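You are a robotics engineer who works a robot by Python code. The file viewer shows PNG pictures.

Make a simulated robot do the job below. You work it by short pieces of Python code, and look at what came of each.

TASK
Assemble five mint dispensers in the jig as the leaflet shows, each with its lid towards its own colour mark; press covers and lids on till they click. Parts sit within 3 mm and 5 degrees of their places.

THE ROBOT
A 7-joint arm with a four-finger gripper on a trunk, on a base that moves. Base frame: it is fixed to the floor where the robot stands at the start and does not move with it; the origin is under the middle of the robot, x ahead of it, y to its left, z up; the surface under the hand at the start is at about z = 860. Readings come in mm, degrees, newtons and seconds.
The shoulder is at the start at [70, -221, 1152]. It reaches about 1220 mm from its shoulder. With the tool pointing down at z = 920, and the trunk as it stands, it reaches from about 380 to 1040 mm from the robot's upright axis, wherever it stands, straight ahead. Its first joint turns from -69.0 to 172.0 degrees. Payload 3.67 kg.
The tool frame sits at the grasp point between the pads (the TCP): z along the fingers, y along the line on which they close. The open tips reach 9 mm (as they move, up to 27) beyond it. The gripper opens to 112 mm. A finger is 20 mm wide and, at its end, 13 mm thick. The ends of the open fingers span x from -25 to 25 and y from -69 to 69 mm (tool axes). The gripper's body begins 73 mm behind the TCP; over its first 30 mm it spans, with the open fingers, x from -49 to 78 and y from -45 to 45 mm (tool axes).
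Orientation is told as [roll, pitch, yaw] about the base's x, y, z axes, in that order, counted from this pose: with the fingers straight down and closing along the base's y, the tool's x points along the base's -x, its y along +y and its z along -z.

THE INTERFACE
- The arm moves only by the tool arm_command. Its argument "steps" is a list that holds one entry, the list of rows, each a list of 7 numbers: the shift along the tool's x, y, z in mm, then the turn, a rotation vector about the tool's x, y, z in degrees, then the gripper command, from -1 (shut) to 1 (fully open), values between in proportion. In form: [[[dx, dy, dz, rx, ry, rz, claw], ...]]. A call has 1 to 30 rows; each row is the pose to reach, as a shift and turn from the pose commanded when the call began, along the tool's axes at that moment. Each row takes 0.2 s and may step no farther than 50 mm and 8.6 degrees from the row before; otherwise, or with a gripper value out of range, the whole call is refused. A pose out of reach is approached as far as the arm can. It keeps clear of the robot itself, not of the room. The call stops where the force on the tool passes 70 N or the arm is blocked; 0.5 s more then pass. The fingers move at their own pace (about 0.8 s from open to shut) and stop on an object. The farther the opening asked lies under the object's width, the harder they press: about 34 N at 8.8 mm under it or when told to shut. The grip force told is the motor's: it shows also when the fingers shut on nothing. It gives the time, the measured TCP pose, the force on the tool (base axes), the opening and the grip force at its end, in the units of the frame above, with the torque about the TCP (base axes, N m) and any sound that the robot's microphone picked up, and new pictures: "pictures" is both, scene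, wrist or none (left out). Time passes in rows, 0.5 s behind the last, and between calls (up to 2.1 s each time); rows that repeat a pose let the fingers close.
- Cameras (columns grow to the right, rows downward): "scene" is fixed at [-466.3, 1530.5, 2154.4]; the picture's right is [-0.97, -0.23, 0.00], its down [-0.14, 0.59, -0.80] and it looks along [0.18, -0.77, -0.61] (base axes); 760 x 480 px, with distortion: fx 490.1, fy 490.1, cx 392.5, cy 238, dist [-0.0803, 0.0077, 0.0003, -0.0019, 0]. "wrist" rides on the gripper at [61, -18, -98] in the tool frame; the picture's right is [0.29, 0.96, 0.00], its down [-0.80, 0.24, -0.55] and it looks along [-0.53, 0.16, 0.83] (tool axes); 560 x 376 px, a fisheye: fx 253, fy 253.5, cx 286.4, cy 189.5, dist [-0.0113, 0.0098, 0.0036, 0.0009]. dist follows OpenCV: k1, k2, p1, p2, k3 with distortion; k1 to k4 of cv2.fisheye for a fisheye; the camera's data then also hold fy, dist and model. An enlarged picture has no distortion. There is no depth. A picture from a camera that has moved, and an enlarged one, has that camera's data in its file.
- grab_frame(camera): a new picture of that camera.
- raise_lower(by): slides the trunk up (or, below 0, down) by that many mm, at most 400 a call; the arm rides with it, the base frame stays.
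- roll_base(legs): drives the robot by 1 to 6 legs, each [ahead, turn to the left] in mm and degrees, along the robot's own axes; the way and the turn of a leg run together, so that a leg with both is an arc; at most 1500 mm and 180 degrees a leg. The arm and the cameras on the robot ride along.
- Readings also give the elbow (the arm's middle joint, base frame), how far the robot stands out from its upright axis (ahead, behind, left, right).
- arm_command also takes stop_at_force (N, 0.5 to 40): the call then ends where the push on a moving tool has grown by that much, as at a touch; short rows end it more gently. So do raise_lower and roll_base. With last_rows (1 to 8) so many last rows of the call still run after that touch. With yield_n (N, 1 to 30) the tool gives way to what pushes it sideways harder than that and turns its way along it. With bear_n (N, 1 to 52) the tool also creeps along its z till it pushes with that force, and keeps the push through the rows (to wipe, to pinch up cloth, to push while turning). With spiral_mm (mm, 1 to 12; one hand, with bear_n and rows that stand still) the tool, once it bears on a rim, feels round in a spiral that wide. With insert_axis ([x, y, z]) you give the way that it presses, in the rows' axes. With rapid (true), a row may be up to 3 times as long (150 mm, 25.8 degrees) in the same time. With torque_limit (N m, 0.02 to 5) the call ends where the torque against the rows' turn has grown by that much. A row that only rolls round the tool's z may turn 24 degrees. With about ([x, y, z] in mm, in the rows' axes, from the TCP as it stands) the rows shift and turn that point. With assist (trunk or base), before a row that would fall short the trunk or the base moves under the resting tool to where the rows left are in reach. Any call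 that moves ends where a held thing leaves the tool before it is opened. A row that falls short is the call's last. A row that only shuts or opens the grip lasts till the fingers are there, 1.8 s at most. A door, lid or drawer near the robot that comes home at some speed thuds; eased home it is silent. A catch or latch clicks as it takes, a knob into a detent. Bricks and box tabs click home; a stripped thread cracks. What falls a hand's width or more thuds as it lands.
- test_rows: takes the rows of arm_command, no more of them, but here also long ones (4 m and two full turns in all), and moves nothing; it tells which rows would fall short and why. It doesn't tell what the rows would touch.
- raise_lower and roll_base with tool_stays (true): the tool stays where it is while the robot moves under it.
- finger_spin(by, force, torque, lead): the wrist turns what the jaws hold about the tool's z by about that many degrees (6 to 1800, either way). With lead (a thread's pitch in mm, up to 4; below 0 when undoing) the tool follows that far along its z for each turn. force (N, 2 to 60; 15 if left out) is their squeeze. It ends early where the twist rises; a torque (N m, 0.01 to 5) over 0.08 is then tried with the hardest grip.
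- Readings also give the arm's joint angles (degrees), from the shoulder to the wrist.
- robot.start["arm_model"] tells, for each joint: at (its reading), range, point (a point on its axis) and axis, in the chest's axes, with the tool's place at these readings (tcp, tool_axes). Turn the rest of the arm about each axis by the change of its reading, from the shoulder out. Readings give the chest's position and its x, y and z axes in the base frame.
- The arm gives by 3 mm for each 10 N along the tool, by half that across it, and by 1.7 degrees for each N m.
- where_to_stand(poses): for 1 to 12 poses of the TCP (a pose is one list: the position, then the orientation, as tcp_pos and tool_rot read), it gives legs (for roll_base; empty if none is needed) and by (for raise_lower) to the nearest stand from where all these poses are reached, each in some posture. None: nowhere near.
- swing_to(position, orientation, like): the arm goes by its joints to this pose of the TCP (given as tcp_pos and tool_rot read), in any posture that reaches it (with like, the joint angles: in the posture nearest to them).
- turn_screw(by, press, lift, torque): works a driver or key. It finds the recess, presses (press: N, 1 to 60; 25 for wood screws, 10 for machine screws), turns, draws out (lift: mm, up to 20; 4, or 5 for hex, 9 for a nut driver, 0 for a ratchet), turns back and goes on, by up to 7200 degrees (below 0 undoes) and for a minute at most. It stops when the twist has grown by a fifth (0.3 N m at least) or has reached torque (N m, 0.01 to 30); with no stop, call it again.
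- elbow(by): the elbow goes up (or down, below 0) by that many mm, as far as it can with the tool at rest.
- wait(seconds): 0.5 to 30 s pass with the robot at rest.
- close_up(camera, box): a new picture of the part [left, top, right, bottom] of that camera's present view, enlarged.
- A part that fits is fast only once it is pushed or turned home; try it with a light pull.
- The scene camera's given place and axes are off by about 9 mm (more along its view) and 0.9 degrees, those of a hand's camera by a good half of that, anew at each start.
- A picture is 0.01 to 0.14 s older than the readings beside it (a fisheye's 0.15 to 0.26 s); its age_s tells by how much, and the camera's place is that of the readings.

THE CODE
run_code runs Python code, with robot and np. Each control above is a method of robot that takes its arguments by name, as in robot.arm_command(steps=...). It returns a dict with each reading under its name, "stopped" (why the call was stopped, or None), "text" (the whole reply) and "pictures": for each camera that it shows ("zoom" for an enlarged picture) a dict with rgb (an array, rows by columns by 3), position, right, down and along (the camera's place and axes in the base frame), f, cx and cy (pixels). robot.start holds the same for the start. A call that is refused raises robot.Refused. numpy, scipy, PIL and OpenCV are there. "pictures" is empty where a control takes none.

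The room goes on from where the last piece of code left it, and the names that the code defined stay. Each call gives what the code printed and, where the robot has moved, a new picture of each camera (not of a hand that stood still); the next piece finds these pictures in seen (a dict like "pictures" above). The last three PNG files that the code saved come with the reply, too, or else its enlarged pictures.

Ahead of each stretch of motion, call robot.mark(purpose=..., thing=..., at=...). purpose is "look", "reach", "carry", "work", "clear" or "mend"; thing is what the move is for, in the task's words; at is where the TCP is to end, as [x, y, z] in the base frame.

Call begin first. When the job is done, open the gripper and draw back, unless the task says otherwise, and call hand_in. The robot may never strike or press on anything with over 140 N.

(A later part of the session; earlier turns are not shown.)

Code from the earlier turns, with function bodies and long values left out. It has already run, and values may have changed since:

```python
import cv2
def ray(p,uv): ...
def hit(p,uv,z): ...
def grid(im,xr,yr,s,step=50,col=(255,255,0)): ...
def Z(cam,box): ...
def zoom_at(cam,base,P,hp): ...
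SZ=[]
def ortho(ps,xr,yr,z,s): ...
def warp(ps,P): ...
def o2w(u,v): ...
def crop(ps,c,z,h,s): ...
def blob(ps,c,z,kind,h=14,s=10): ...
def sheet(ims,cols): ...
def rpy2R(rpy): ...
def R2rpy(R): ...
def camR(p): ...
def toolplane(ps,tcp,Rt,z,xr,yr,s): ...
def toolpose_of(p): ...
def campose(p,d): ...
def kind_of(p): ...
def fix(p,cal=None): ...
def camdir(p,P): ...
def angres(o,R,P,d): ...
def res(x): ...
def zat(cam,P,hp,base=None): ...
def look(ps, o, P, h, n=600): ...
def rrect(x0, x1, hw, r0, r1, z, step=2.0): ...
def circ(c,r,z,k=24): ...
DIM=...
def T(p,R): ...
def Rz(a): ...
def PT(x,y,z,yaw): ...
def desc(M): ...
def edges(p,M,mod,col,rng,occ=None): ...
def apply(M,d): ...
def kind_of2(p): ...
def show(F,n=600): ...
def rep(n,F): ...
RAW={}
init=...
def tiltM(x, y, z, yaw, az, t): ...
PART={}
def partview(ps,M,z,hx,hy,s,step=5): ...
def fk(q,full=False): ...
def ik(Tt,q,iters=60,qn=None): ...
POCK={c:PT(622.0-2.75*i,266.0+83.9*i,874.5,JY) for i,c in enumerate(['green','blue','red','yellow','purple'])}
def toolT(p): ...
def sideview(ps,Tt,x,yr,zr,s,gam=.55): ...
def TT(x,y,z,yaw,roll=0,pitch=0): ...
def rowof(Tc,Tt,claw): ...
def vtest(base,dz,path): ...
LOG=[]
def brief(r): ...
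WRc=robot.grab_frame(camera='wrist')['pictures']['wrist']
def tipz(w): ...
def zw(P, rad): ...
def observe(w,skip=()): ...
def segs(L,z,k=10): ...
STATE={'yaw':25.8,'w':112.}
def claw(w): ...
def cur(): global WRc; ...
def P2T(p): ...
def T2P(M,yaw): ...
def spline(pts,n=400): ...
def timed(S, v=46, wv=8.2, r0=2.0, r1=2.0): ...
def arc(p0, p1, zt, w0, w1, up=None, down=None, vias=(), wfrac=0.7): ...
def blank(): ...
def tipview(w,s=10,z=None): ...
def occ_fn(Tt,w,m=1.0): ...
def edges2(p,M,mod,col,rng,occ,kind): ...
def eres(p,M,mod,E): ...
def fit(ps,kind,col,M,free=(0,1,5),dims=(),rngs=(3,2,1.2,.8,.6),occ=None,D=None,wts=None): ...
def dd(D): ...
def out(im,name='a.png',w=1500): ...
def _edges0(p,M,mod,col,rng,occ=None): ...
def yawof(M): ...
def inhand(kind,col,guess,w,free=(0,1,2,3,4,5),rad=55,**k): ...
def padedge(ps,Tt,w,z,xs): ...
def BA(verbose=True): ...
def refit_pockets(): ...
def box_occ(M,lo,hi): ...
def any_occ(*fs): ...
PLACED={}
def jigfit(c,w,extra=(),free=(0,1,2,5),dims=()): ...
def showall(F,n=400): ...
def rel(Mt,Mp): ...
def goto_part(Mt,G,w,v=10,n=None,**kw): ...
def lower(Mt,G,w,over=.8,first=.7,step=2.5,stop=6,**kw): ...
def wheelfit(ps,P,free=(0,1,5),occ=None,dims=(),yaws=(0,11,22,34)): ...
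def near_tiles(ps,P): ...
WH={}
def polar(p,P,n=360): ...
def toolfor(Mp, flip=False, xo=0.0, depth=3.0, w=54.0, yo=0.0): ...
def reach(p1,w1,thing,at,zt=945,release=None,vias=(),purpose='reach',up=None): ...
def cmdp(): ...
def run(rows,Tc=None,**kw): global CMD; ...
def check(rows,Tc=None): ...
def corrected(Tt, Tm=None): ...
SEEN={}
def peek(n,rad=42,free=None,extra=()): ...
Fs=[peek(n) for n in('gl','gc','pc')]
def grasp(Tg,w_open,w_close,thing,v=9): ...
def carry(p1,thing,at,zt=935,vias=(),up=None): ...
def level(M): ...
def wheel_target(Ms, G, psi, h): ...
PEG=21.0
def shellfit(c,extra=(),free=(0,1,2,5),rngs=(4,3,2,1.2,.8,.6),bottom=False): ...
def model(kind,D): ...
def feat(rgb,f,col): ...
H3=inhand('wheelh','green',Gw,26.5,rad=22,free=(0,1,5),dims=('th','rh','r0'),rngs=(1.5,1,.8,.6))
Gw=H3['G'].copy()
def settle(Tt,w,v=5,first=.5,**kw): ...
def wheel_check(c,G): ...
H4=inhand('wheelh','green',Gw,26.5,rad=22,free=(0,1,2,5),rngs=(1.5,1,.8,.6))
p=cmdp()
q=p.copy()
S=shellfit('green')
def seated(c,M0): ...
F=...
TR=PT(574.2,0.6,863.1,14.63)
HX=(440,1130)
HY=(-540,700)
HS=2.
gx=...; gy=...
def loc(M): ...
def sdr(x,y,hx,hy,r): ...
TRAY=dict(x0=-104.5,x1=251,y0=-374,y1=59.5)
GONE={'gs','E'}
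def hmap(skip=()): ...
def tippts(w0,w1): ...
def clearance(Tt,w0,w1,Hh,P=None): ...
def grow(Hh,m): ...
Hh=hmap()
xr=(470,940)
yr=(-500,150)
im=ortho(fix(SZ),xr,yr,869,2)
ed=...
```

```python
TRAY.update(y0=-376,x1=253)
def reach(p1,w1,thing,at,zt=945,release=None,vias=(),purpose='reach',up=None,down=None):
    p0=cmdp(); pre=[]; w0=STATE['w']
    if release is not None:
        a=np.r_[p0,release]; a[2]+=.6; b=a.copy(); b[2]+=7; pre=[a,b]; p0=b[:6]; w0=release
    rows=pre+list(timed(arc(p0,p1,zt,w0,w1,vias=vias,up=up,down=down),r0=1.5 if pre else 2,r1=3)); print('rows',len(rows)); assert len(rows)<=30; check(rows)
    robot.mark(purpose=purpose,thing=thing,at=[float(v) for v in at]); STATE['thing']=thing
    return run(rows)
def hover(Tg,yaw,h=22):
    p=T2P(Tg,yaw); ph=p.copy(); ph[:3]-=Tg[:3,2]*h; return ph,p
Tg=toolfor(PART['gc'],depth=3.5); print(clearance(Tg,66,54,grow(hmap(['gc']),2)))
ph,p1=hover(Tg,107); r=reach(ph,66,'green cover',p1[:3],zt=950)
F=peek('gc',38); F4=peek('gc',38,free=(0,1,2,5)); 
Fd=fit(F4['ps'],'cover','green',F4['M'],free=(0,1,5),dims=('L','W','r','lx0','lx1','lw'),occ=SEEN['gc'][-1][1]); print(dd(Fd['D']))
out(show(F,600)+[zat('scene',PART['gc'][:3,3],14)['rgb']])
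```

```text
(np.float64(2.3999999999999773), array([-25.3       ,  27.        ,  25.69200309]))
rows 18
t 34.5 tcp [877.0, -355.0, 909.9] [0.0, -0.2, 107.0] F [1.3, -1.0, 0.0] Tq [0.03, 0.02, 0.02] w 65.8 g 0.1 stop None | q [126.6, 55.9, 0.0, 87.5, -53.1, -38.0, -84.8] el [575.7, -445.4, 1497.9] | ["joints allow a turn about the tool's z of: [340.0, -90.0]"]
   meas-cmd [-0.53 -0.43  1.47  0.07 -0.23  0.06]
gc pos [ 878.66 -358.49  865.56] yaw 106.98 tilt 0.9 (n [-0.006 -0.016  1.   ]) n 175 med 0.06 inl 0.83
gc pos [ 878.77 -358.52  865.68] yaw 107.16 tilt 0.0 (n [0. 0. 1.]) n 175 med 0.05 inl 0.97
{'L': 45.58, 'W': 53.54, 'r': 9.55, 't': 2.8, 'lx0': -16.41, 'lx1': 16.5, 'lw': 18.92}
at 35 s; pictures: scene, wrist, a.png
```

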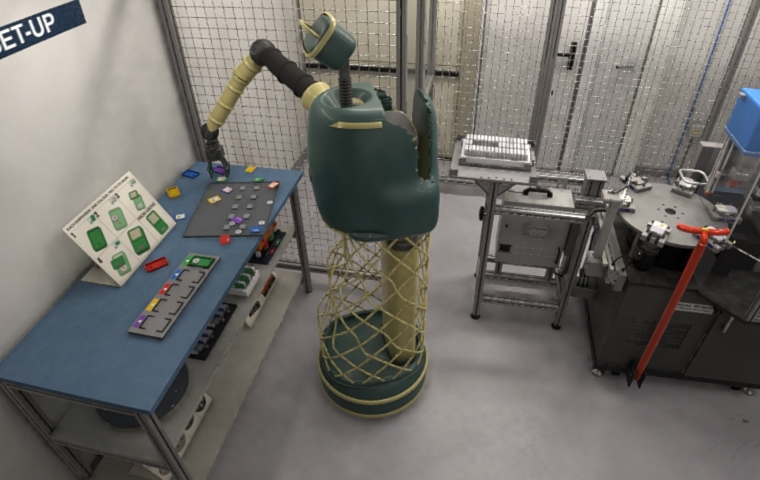

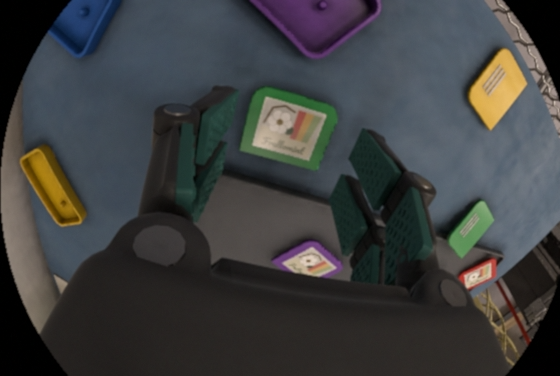

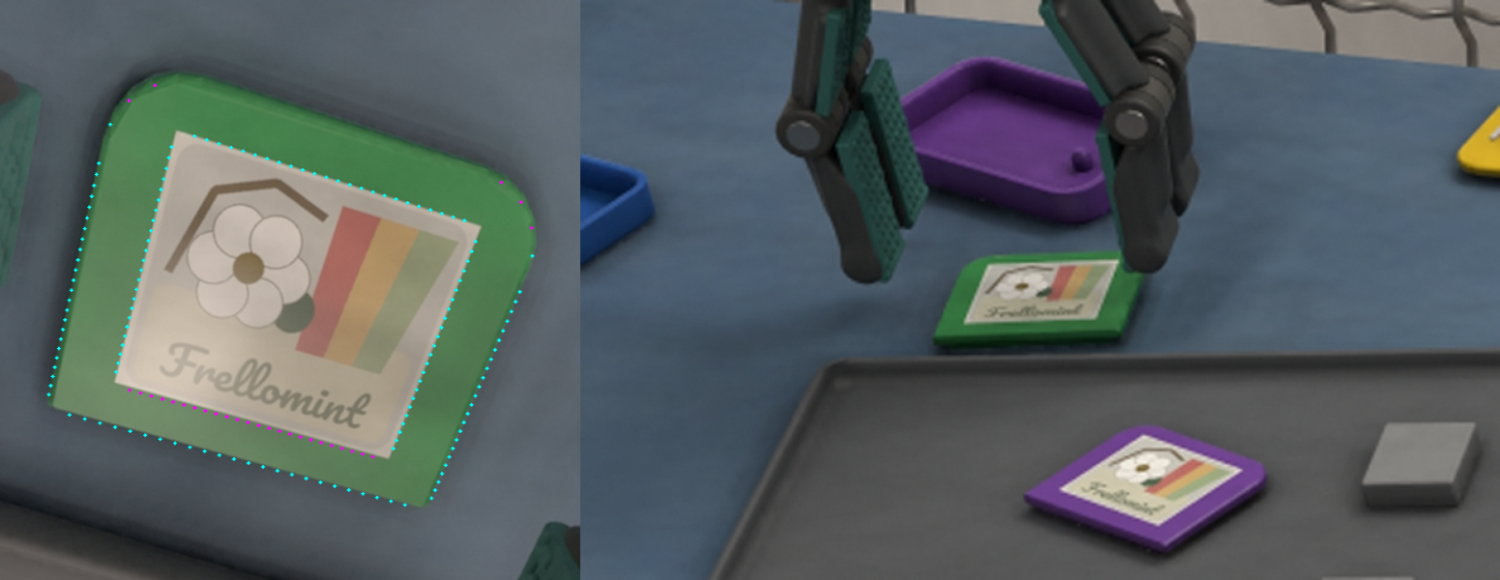

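```python
DIM['cover'].update(lx0=-16.45,lx1=16.45,lw=18.9,W=53.5,L=45.3,r=9.7)
F4=fit(F4['ps'],'cover','green',F4['M'],free=(0,1,2,5),occ=SEEN['gc'][-1][1]); rep('gc',F4)
Fy=peek('yl',36,free=(0,1,2,5))
out([partview(F4['ps'],F4['M'],0,27,31,14),partview(Fy['ps'],Fy['M'],0,27,31,14)],w=1740)
```

```text
gc pos [ 878.81 -358.72  865.87] yaw 107.13 tilt 0.0 (n [0. 0. 1.]) n 175 med 0.04 inl 1.00
yl pos [ 779.43 -476.53  867.29] yaw 0.27 tilt 0.0 (n [0. 0. 1.]) n 102 med 0.04 inl 0.95
at 35 s; pictures: a.png
```

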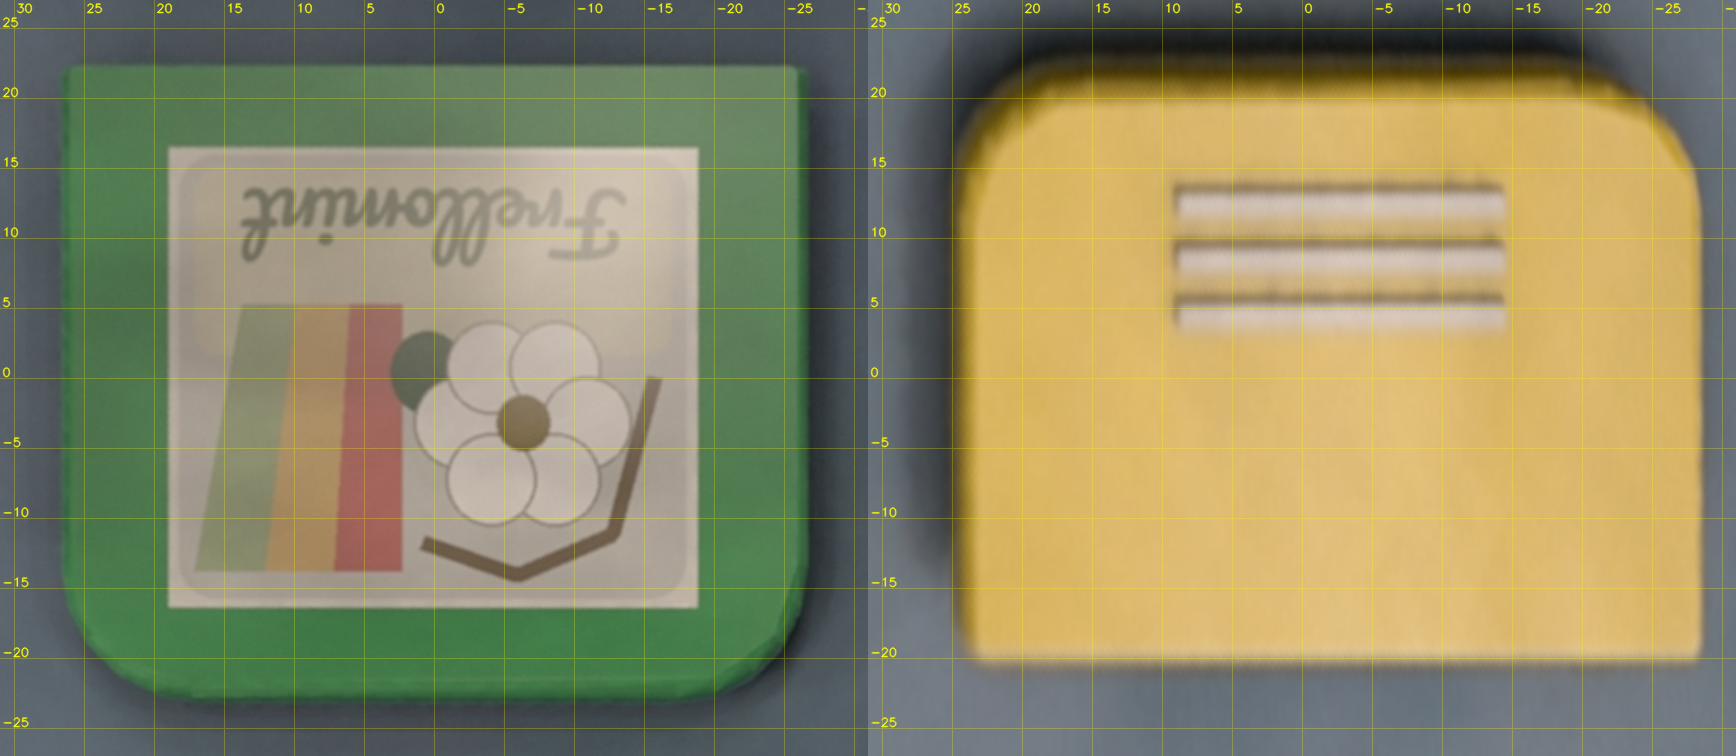

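```python
DIM['cover'].update(L=45.0,W=53.4)
PART['gc']=F4['M']
def descend(Tg,w_open,thing,v=9):
    p1=corrected(Tg); p0=cmdp(); n=-Tg[:3,2]; m=p1.copy(); m[:3]+=n*.55*((p0[:3]-p1[:3])@n)
    rows=list(timed(spline([np.r_[p0,STATE['w']],np.r_[m,w_open],np.r_[p1,w_open]]),v=v,r0=1,r1=1.5))
    print('move',(p1-p0).round(2),len(rows)); robot.mark(purpose='reach',thing=thing,at=[float(x) for x in p1[:3]])
    return run(rows)
def close_on(Tg,w_close,lim=3):
    p1=corrected(Tg); d=p1-cmdp(); print('trim',d.round(2)); assert np.abs(d[:3]).max()<lim
    return run([np.r_[p1,STATE['w']-3.5],np.r_[p1,w_close],np.r_[p1,w_close]])
Tg=toolfor(PART['gc'],depth=3.3,w=53.4)
r=descend(Tg,63,'green cover')
F4=peek('gc',38,free=(0,1,2,5)); PART['gc']=F4['M']; Tg=toolfor(PART['gc'],depth=3.3,w=53.4)
r=close_on(Tg,46.5)
Gc=np.linalg.inv(Tg)@PART['gc']
H=inhand('cover','green',Gc,53.4,rad=38); H4=inhand('cover','green',Gc,53.4,rad=38,free=(0,1,2,5))
out(show(H,450)+[zat('scene',PART['gc'][:3,3],14)['rgb']])
```

```text
move [  2.15  -2.94 -23.33   0.     0.     0.17] 4
t 36.5 tcp [879.2, -357.3, 886.9] [0.1, 0.1, 106.9] F [0.6, 0.6, -0.1] Tq [0.05, 0.0, -0.04] w 63.5 g 0.1 stop None | q [123.0, 55.7, 1.5, 86.0, -52.7, -36.7, -85.2] el [585.0, -439.9, 1482.3] | ["joints allow a turn about the tool's z of: [340.0, -90.0]"]
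   meas-cmd [-0.98  0.48 -0.66  0.14  0.05 -0.19]
gc pos [ 877.82 -357.12  864.85] yaw 107.02 tilt 0.0 (n [0. 0. 1.]) n 171 med 0.03 inl 0.99
trim [-0.53  0.69  1.11  0.    0.   -0.11]
t 37.3 tcp [879.2, -357.8, 889.0] [0.2, 0.0, 106.9] F [-0.4, 0.4, 0.6] Tq [-0.03, -0.04, 0.0] w 54.1 g 27.0 stop None | q [123.2, 55.7, 1.4, 86.1, -52.6, -36.8, -85.2] el [586.1, -439.4, 1483.0] | ['mean force: [-0.06, 0.04, -0.02]', "joints allow a turn about the tool's z of: [340.0, -90.0]"]
   meas-cmd [-1.77  1.2   0.62  0.23 -0.11 -0.09]
in hand: pos [-0.69 -0.1  22.59] x-axis [-1.      0.0051 -0.0029] normal [ 0.0029  0.0057 -1.    ] n 126 med 0.02 inl 0.99
in hand: pos [-0.69 -0.11 22.62] x-axis [-1.      0.0062  0.    ] normal [-0. -0. -1.] n 126 med 0.02 inl 0.99
at 37 s; pictures: scene, wrist, a.png
```

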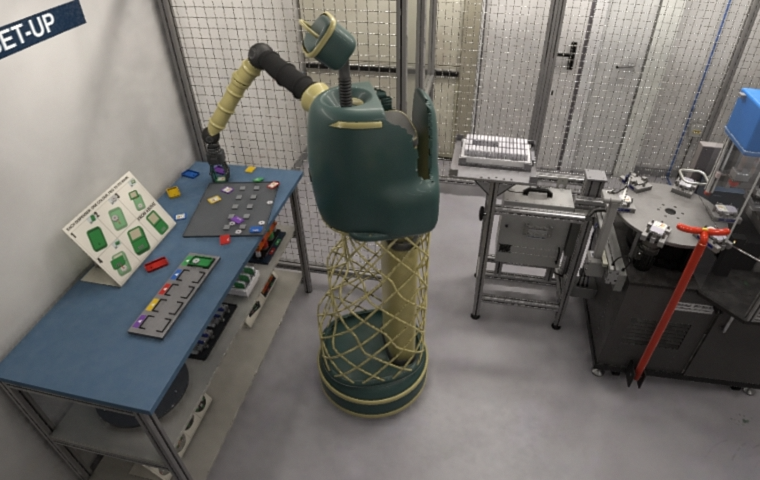

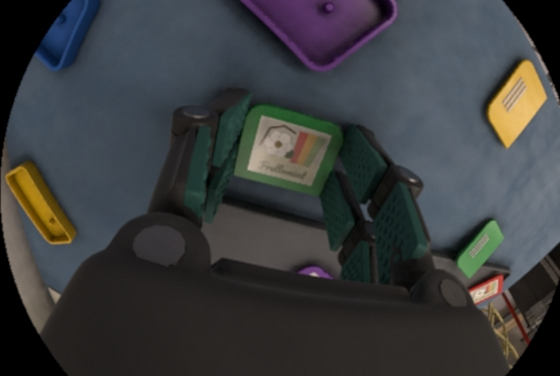

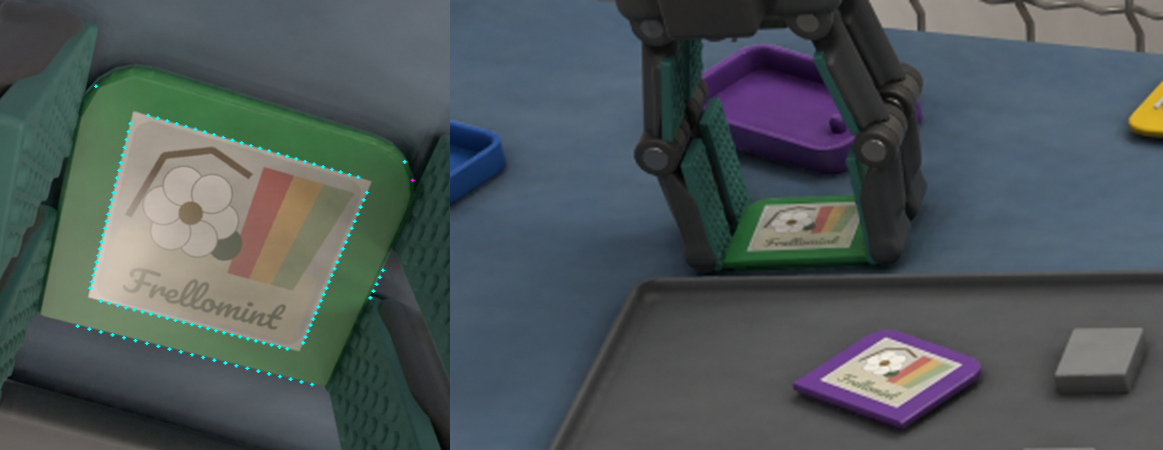

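```python
Gc=H4['G']; GONE.add('gc')
CX=-21.15; LX=22.65
PLACED['green']=PT(623.6,266.7,887.8,2.2)
p1=T2P(PLACED['green']@PT(CX,0,3+11,0)@np.linalg.inv(Gc),2); print(p1)
r=carry(p1,'green cover',p1[:3]-[0,0,11],zt=940)
H=inhand('cover','green',Gc,53.4,rad=38); H4=inhand('cover','green',Gc,53.4,rad=38,free=(0,1,2,5))
ho=box_occ(H4['M'],(-23.5,-28,-6.5),(23.5,28,.5))
S=shellfit('green',[ho]); rel(S['M']@PT(CX,0,3,0),H4['M'])
POCK['green']=PT(623.5,266.5,875.5,2.1)
J=jigfit('green',54,[ho]); rel(J['M'],S['M'])
out(showall(S,400)+[zat('scene',H4['M'][:3,3],14)['rgb']])
```

```text
[601.77072688 265.97245903 924.42364202  -0.0006618   -0.001394     1.84646064]
rows 19
t 42.2 tcp [601.4, 265.6, 923.3] [-0.2, 0.0, 1.9] F [-0.2, 0.3, 0.2] Tq [0.0, 0.01, 0.01] w 54.1 g 26.8 stop None | q [124.2, -17.8, 8.9, 107.3, 8.5, -15.4, 35.3] el [474.4, 168.8, 1600.7] | ["joints allow a turn about the tool's z of: [30.0, -270.0]"]
   meas-cmd [-1.68 -2.06 -0.4  -0.18 -0.17 -0.04]
in hand: pos [-0.73 -0.12 22.63] x-axis [-1.      0.0056  0.0061] normal [-0.0061  0.0047 -1.    ] n 120 med 0.01 inl 0.93
in hand: pos [-0.8  -0.11 22.82] x-axis [-1.      0.0064  0.    ] normal [-0. -0. -1.] n 120 med 0.02 inl 0.93
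shell green pos [656.85 277.34 847.45] yaw 3.50 tilt 0.0 (n [0. 0. 1.]) n 105 med 0.14 inl 0.63
part in target frame [-35.45 -10.14  50.75] rot [-0.18 -0.17 -1.33]
jig green pos [622.73 263.66 874.2 ] yaw 2.06 tilt 0.0 (n [0. 0. 1.]) n 115 med 0.04 inl 0.99
part in target frame [ 34.59  12.44 -26.75] rot [0.   0.   1.44]
at 42 s; pictures: scene, wrist, a.png
```

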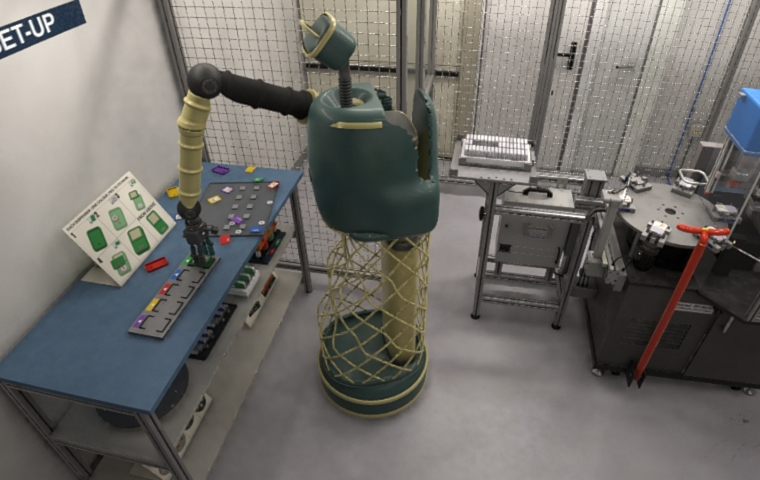

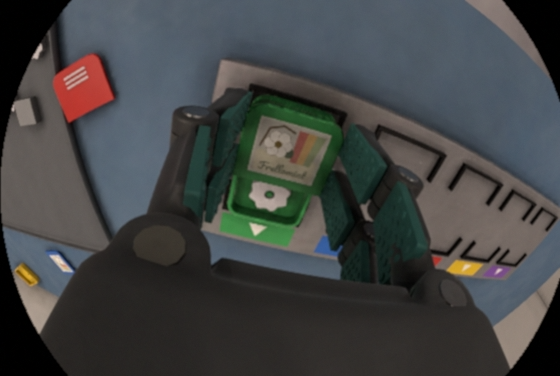

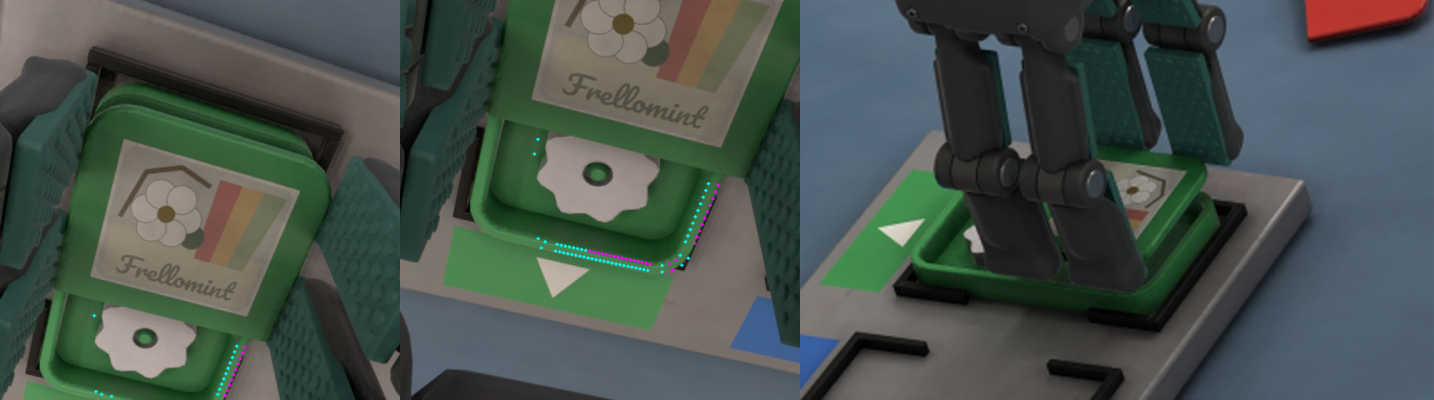

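```python
SH=12.3; INJ={}
def shell_via_jig(c,extra,update=True):
    J=jigfit(c,LOG[-1]['grip_width'],extra); POCK[c]=J['M']; PLACED[c]=J['M']@INJ.get(c,PT(0,0,SH,0))
    S=shellfit(c,extra,free=(0,1,5),rngs=(1.2,.9,.7,.6)); print(' shell in pocket:',end=' '); rel(J['M'],S['M']); return J,S
J,S=shell_via_jig('green',[ho]); rel(S['M']@PT(CX,0,3,0),H4['M'])
out([showall(S,450)[1],partview(S['ps'],S['M'],0,50,33,9)])
```

```text
jig green pos [622.73 263.68 874.19] yaw 2.05 tilt 0.0 (n [0. 0. 1.]) n 115 med 0.04 inl 0.99
shell green pos [622.49 264.35 886.49] yaw 2.50 tilt 0.0 (n [0. 0. 1.]) n 99 med 0.15 inl 0.72
 shell in pocket: part in target frame [-0.22  0.68 12.3 ] rot [0.   0.   0.45]
part in target frame [-0.38  0.35 11.72] rot [-0.18 -0.17 -0.33]
at 42 s; pictures: a.png
```

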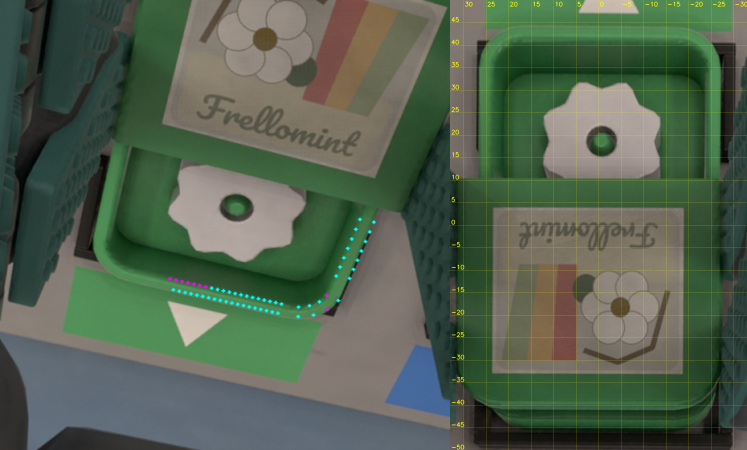

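```python
def occ_fn(Tt,w,m=1.0):
    Ti=np.linalg.inv(Tt); tz=tipz(w); m=m*.6
    def occ(o,X):
        a=Ti[:3,:3]@o+Ti[:3,3]; B=X@Ti[:3,:3].T+Ti[:3,3]
        t=np.linspace(0,1,140)[None,:,None]; zmax=np.minimum(B[:,2],tz+m+1); Bc=a+(B-a)*((zmax-a[2])/(B[:,2]-a[2]))[:,None]
        Q=a+(Bc[:,None]-a)*t; x,y,z=np.abs(Q[...,0]),np.abs(Q[...,1]),Q[...,2]
        fx=(x>4.5-m)&(x<25.5+m)
        f1=fx&(y>w/2-m)&(y<w/2+13+m)&(z<tz+m)&(z>tz-45)
        kn=(x>3-m)&(x<27+m)&(np.hypot(y-(w/2+12),z-(tz-46))<7.5+m)
        s=np.clip((z+75)/(tz-46+75),0,1); yc=29+(w/2+12-29)*s
        f2=fx&(z>-66)&(z<tz-48)&(y>yc-9-m)&(y<yc+7+m)
        bd=((z<-72)&(x<25+m)&(y<48))|((x<26+m)&(np.hypot(y-29,z+74)<7.5))
        return (f1|kn|f2|bd).any(1)
    return occ
b=fix(WRc); uv=np.stack(np.meshgrid(np.arange(120,480,3.),np.arange(60,300,3.)),-1).reshape(-1,2)
X=np.array([b['position']+ray(b,q)*260 for q in uv]); m=occ_fn(toolT(WRc),54,0)(b['position'],X)
im=cv2.resize((255*(WRc['rgb'][60:300,120:480]/255.)**.6).astype(np.uint8),None,fx=3,fy=3,interpolation=cv2.INTER_CUBIC)
for q in uv[m]: cv2.circle(im,(int((q[0]-120+.5)*3),int((q[1]-60+.5)*3)),1,(255,255,0),-1)
out(im)
J,S=shell_via_jig('green',[ho]); rel(S['M']@PT(CX,0,3,0),H4['M'])
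```

```text
jig green pos [622.79 263.82 873.92] yaw 2.01 tilt 0.0 (n [0. 0. 1.]) n 127 med 0.05 inl 1.00
shell green pos [622.82 264.6  886.22] yaw 2.32 tilt 0.0 (n [0. 0. 1.]) n 135 med 0.20 inl 0.60
 shell in pocket: part in target frame [ 0.06  0.78 12.3 ] rot [0.  0.  0.3]
part in target frame [-0.72  0.05 11.99] rot [-0.18 -0.17 -0.15]
at 42 s; pictures: a.png
```

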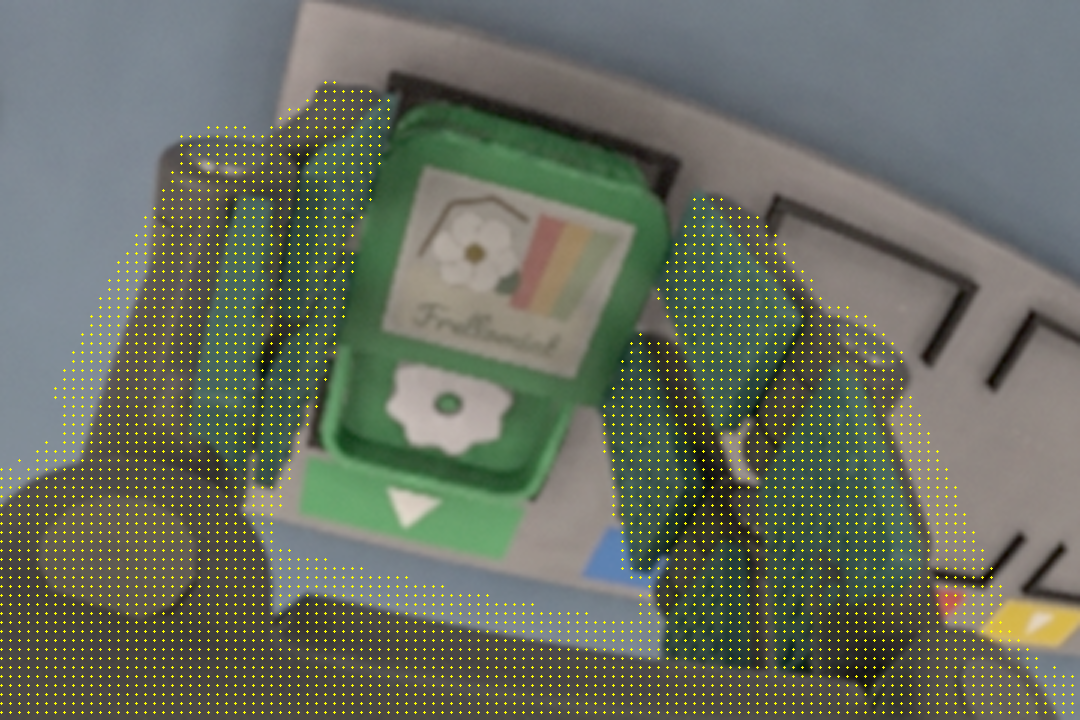

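```python
INJ['green']=PT(-0.05,0.6,SH,0.15)
Ms=J['M']@INJ['green']
r=settle(Ms@PT(CX,0,3+4.2,0)@np.linalg.inv(Gc),46.5)
def plate_check(c,G,X,extra=()):
    Hm=toolT(WRc)@G; ho=box_occ(Hm,(-23.5,-28,-6.5),(23.5,28,.5))
    J,S=shell_via_jig(c,[ho]+list(extra)); print(' via shell:',end=' '); rel(S['M']@PT(X,0,3,0),Hm); print(' via jig:  ',end=' '); e=rel(J['M']@INJ[c]@PT(X,0,3,0),Hm); return J,S,e
J,S,e=plate_check('green',Gc,CX)
out(showall(S,400)+[zat('scene',PLACED['green'][:3,3],14)['rgb']])
```

```text
move [ 0.8  -0.21 -7.99  0.   -0.   -0.04] 3
t 43.1 tcp [602.0, 265.7, 916.3] [-0.2, 0.0, 1.9] F [-1.2, -0.3, 0.5] Tq [0.0, 0.03, -0.02] w 54.1 g 26.3 stop None | q [123.2, -17.9, 8.6, 106.5, 8.5, -15.2, 35.2] el [479.3, 162.7, 1591.0] | ["joints allow a turn about the tool's z of: [30.0, -270.0]"]
   meas-cmd [-0.71  0.08  0.79 -0.17 -0.17  0.1 ]
jig green pos [621.67 266.86 874.91] yaw 2.16 tilt 0.0 (n [0. 0. 1.]) n 153 med 0.07 inl 0.99
shell green pos [621.59 267.27 887.21] yaw 2.72 tilt 0.0 (n [0. 0. 1.]) n 150 med 0.18 inl 0.68
 shell in pocket: part in target frame [-0.07  0.41 12.3 ] rot [0.   0.   0.57]
 via shell: part in target frame [ 2.13 -0.68  4.39] rot [-0.17 -0.17 -0.46]
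 via jig:   part in target frame [ 2.12 -1.    4.39] rot [-0.17 -0.17 -0.05]
at 43 s; pictures: scene, wrist, a.png
```

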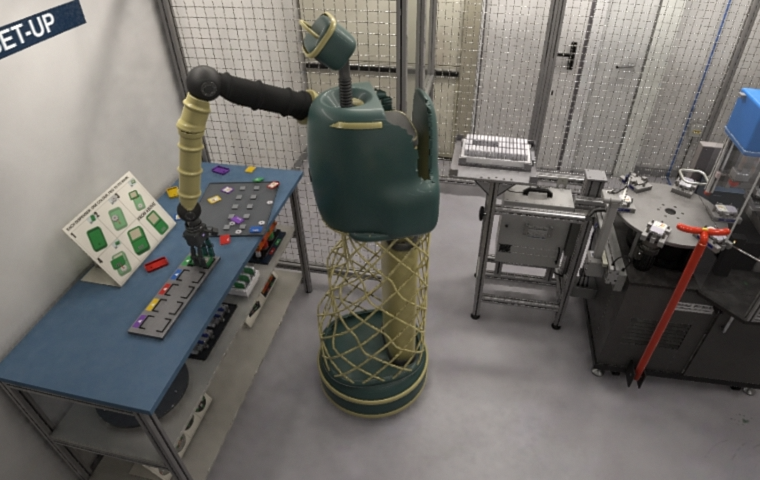

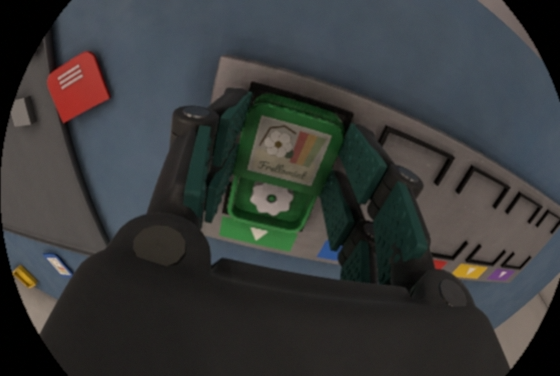

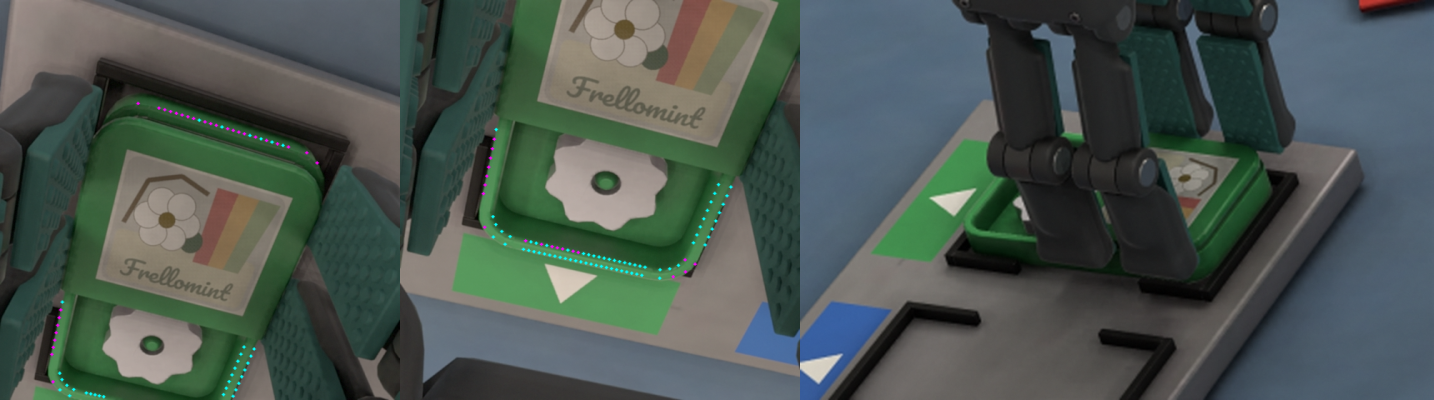

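```python
robot.mark(purpose='carry',thing='green cover',at=[602,266,912])
r=robot.wait(seconds=0.6); brief(r); print(cur()[1].round(2))
J,S,e=plate_check('green',Gc,CX); out(np.zeros((8,8,3),np.uint8))
```

```text
t 43.7 tcp [602.1, 265.7, 916.4] [-0.2, 0.1, 1.9] F [-1.8, 0.1, -0.1] Tq [-0.02, 0.05, -0.01] w 54.1 g 26.6 stop None | q [123.2, -17.8, 8.6, 106.5, 8.5, -15.2, 35.2] el [479.3, 162.7, 1591.0] | ['mean force: [-1.78, -0.41, 0.36]']
[601.94 265.86 917.22  -0.16  -0.16   1.9 ]
jig green pos [622.07 266.88 876.45] yaw 2.14 tilt 0.0 (n [0. 0. 1.]) n 135 med 0.05 inl 1.00
shell green pos [622.32 266.49 888.75] yaw 2.80 tilt 0.0 (n [0. 0. 1.]) n 154 med 0.12 inl 0.82
 shell in pocket: part in target frame [ 0.24 -0.39 12.3 ] rot [0.   0.   0.66]
 via shell: part in target frame [1.51 0.18 2.85] rot [-0.16 -0.16 -0.54]
 via jig:   part in target frame [ 1.8  -0.99  2.85] rot [-0.16 -0.16 -0.04]
at 44 s; pictures: scene, wrist, a.png
```

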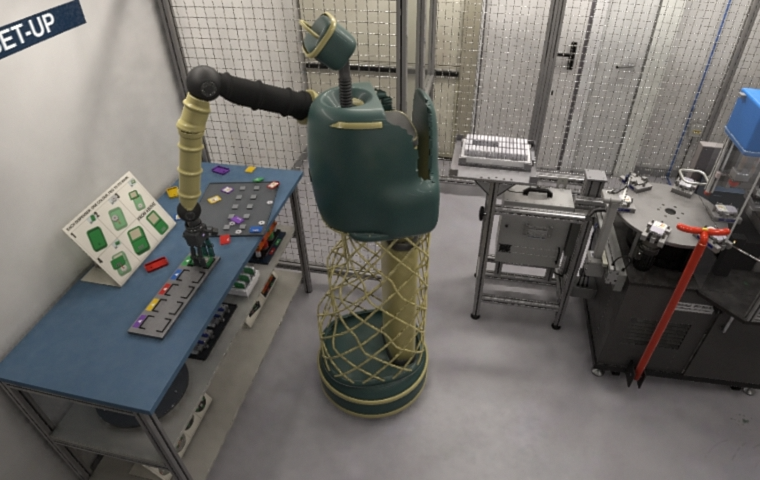

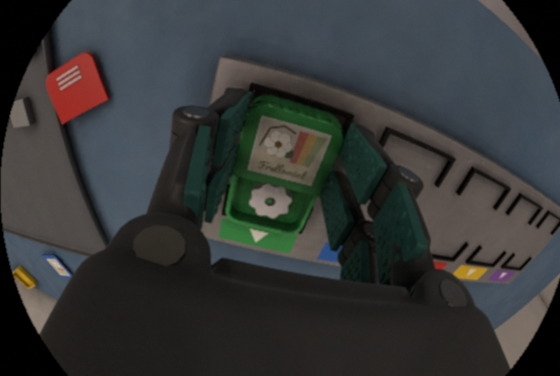

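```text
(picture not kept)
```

```python
H=inhand('cover','green',Gc,53.4,rad=38)
p=zat('scene',PLACED['green'][:3,3]+[-25,0,0],10)
out([partview(S['ps'],S['M'],0,52,33,8),(255*(p['rgb']/255.)**.7).astype(np.uint8)],w=1600)
```

```text
in hand: pos [-0.73 -0.12 22.62] x-axis [-1.      0.0052  0.0046] normal [-0.0046  0.0062 -1.    ] n 122 med 0.01 inl 0.93
at 44 s; pictures: a.png
```

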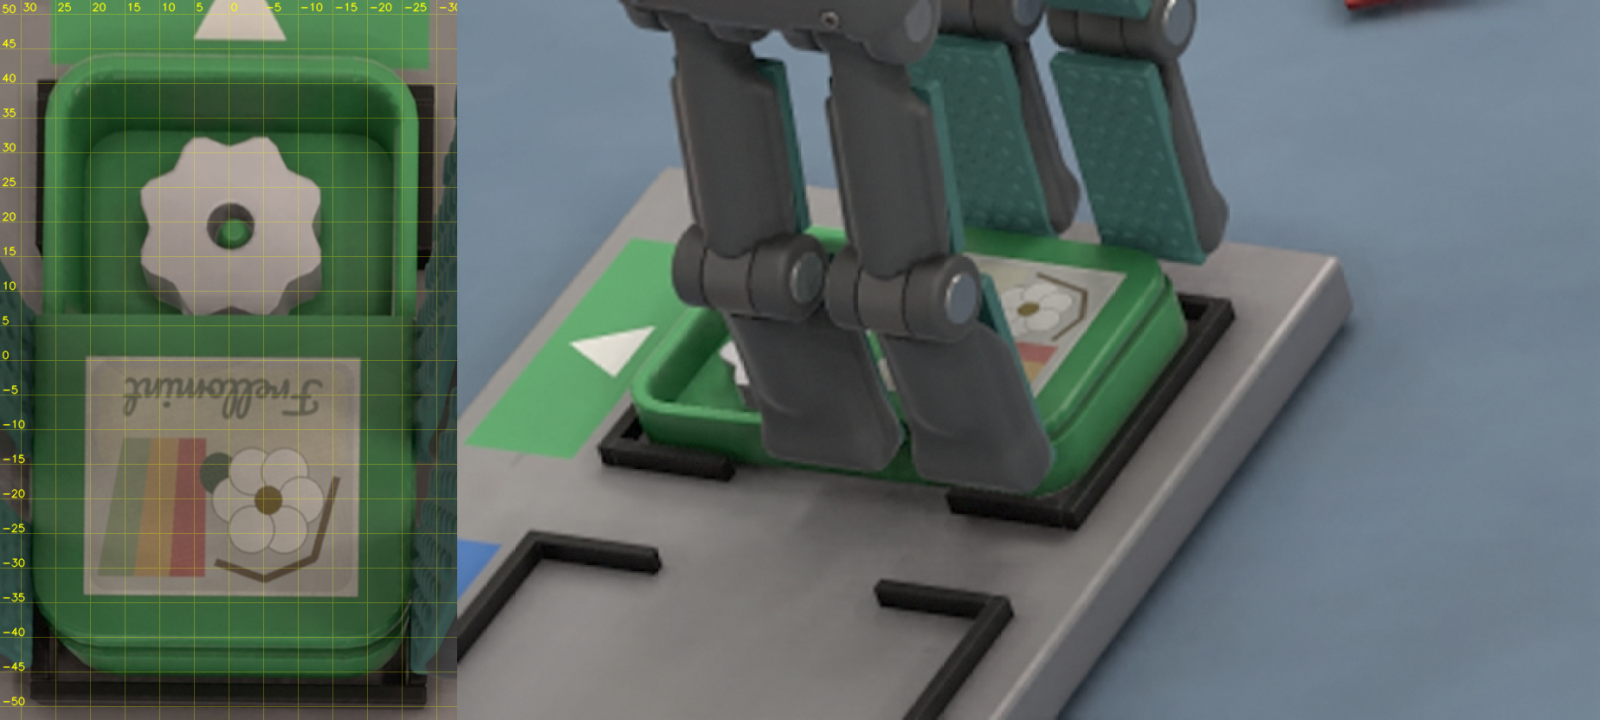

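```python
Hm=toolT(WRc)@Gc; ho=box_occ(Hm,(-23.5,-28,-6.5),(23.5,28,.5)); oc=any_occ(occ_fn(toolT(WRc),54),ho)
pw=zw((S['M']@[PEG,0,0,1])[:3],24)
for z in(-4.3,-1,2):
    F=fit([fix(pw)],'wheelh','green',S['M']@PT(PEG,0,z,67),free=range(6),occ=oc,rngs=(2,1.5,1,.8,.6)); rep('wheel',F); rel(J['M']@PT(PEG,0,SH,0),F['M'])
S6=shellfit('green',[ho],free=range(6),rngs=(1.5,1,.8,.6)); rel(J['M'],S6['M'])
p=zat('scene',PLACED['green'][:3,3]+[30,0,0],8)
out(showall(F,500)+showall(S6,500)[1:]+[(255*(p['rgb']/255.)**.7).astype(np.uint8)],w=1700)
```

```text
wheel pos [644.58 267.79 884.9 ] yaw 70.69 tilt 1.0 (n [ 0.017 -0.     1.   ]) n 87 med 0.03 inl 0.89
part in target frame [ 1.53  0.07 -3.84] rot [ 0.63  0.84 68.54]
wheel pos [644.58 267.79 884.9 ] yaw 70.69 tilt 1.0 (n [ 0.017 -0.     1.   ]) n 87 med 0.03 inl 0.89
part in target frame [ 1.53  0.07 -3.84] rot [ 0.63  0.84 68.54]
wheel pos [644.59 267.79 884.9 ] yaw 70.68 tilt 1.0 (n [ 0.017 -0.     1.   ]) n 88 med 0.03 inl 0.89
part in target frame [ 1.54  0.07 -3.85] rot [ 0.64  0.84 68.54]
shell green pos [620.5  266.   890.38] yaw 2.36 tilt 0.5 (n [-0.007 -0.005  1.   ]) n 155 med 0.08 inl 0.94
part in target frame [-1.6  -0.82 13.94] rot [ 0.26 -0.39  0.22]
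at 44 s; pictures: a.png
```

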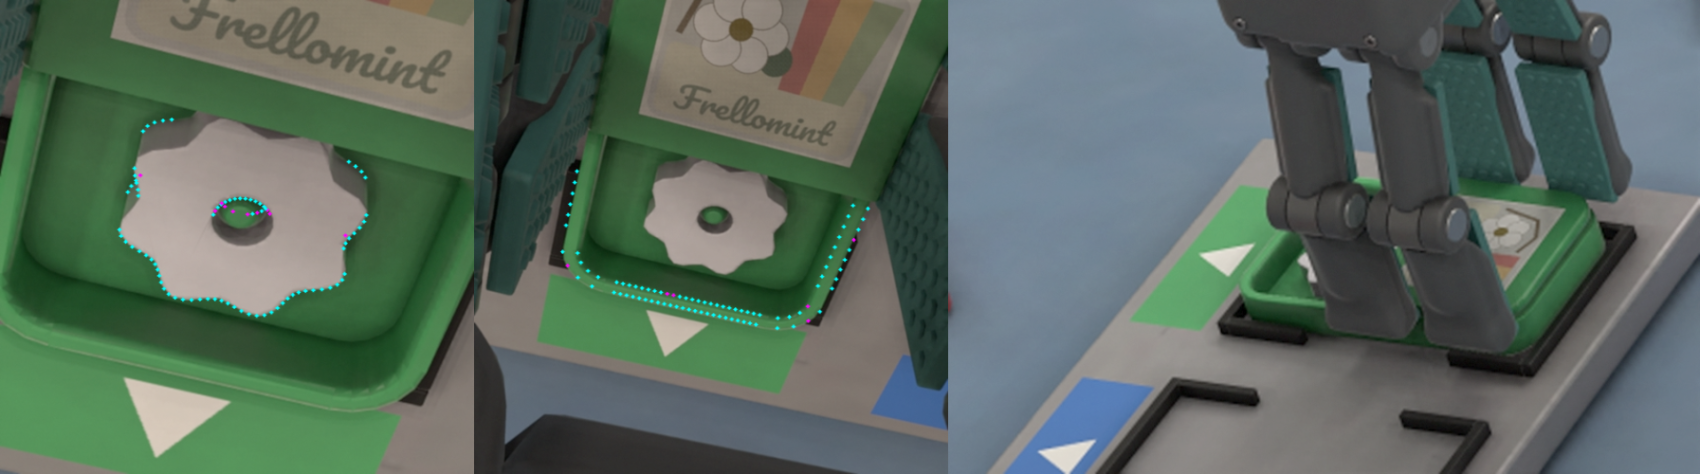

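```python
p=cmdp(); p[:3]+=Rz(2)@[-1.4,.6,0]
robot.mark(purpose='work',thing='green cover',at=[float(v) for v in p[:3]-[0,0,3]])
rows=[np.r_[p[:2],p[2]-d,p[3:],46.5] for d in(0,0.3,1.5,3,4.5,6,7.5,9)]
r=run(rows,stop_at_force=18)
J,S,e=plate_check('green',Gc,CX); H=inhand('cover','green',Gc,53.4,rad=38)
p=zat('scene',PLACED['green'][:3,3]+[-15,0,0],10)
out([partview(S['ps'],S['M'],0,52,33,6),(255*(p['rgb']/255.)**.7).astype(np.uint8)],w=1300)
```

```text
t 45.5 tcp [600.1, 266.7, 912.6] [-0.2, -0.3, 1.9] F [-1.7, -1.3, 16.7] Tq [-0.07, -0.08, 0.0] w 54.1 g 26.9 stop None | q [122.8, -18.2, 8.5, 106.4, 8.6, -14.8, 35.3] el [476.0, 170.0, 1588.3] | ["joints allow a turn about the tool's z of: [30.0, -270.0]", 'heard: snap']
   meas-cmd [-0.3  -0.9   5.01 -0.25 -0.4   0.09]
jig green pos [622.65 265.67 874.59] yaw 2.16 tilt 0.0 (n [0. 0. 1.]) n 113 med 0.03 inl 0.98
shell green pos [622.5  265.52 886.89] yaw 2.19 tilt 0.0 (n [0. 0. 1.]) n 141 med 0.14 inl 0.72
 shell in pocket: part in target frame [-0.16 -0.14 12.3 ] rot [0.   0.   0.03]
 via shell: part in target frame [ 0.36  0.51 -0.06] rot [-0.25 -0.39  0.06]
 via jig:   part in target frame [ 0.24 -0.19 -0.06] rot [-0.25 -0.39 -0.06]
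in hand: pos [-0.72 -0.13 22.56] x-axis [-1.      0.0048  0.0031] normal [-0.0031  0.009  -1.    ] n 128 med 0.02 inl 0.87
at 46 s; pictures: scene, wrist, a.png
```

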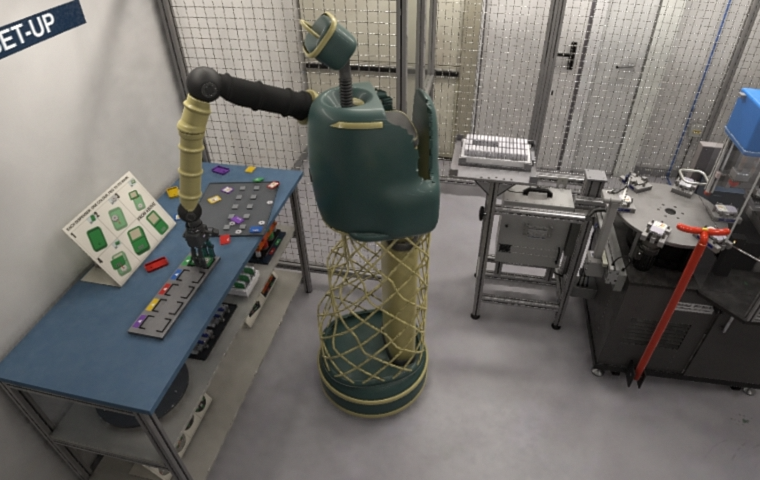

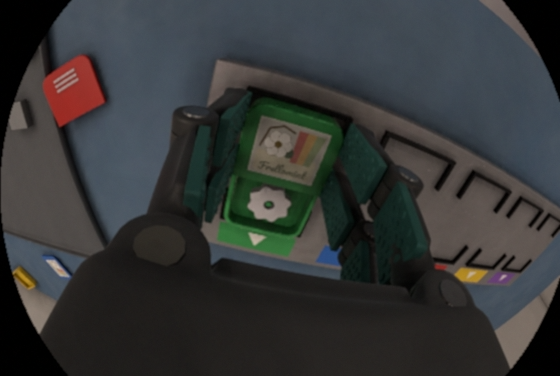

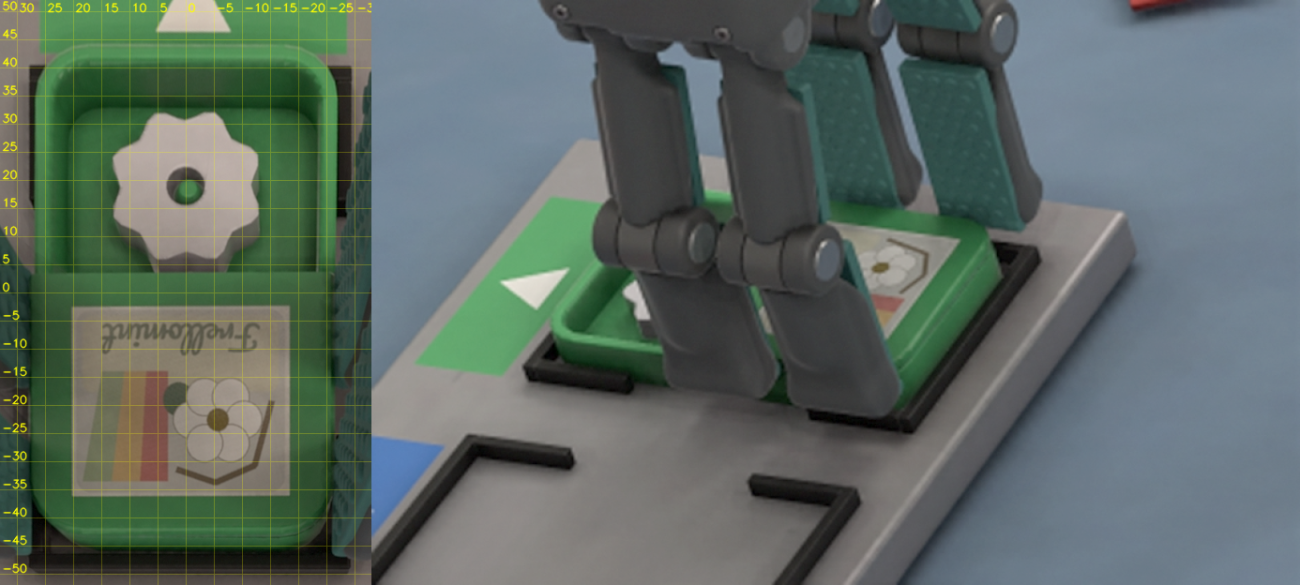

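```python
p=cmdp(); zhome=p[2]+16.7*.3; print(zhome)
robot.mark(purpose='work',thing='green cover',at=[float(p[0]),float(p[1]),float(zhome+2)])
r=run([np.r_[p[:2],z,p[3:],46.5] for z in(zhome,zhome+2,zhome+2,zhome+2)])
Hm=toolT(WRc)@Gc; ho=box_occ(Hm,(-23.5,-28,-6.5),(23.5,28,.5))
J=jigfit('green',54,[ho]); rel(J['M']@PT(CX,0,SH+3,0),Hm)
p=zat('scene',PLACED['green'][:3,3]+[-15,0,0],10)
S2=fit([fix(zw((Hm@[45,0,-3,1])[:3],40))],'shell','green',Hm@PT(-CX,0,-3,0),free=(0,1,5),rngs=(1.2,.8,.6),occ=any_occ(occ_fn(toolT(WRc),54),ho)); rel(Hm@PT(-CX,0,-3,0),S2['M'])
out([partview(S2['ps'],Hm@PT(-CX,0,-3,0),0,52,33,6),(255*(p['rgb']/255.)**.7).astype(np.uint8)],w=1300)
```

```text
912.4467041563097
t 46.4 tcp [601.2, 266.2, 914.4] [-0.2, 0.2, 1.9] F [-2.5, -1.2, -0.1] Tq [-0.03, 0.1, 0.02] w 54.1 g 26.5 stop None | q [123.0, -17.9, 8.6, 106.4, 8.6, -15.2, 35.2] el [478.5, 168.0, 1591.6] | ['mean force: [-2.86, 0.14, -0.37]', "joints allow a turn about the tool's z of: [30.0, -270.0]"]
   meas-cmd [-0.03 -0.74 -0.91 -0.2   0.09  0.09]
jig green pos [622.57 265.85 874.64] yaw 1.98 tilt 0.0 (n [0. 0. 1.]) n 113 med 0.04 inl 0.96
part in target frame [0.36 0.27 0.97] rot [-0.2   0.09  0.27]
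part in target frame [-0.83 -0.44 -0.  ] rot [ 0.    0.   -0.47]
at 46 s; pictures: scene, wrist, a.png
```

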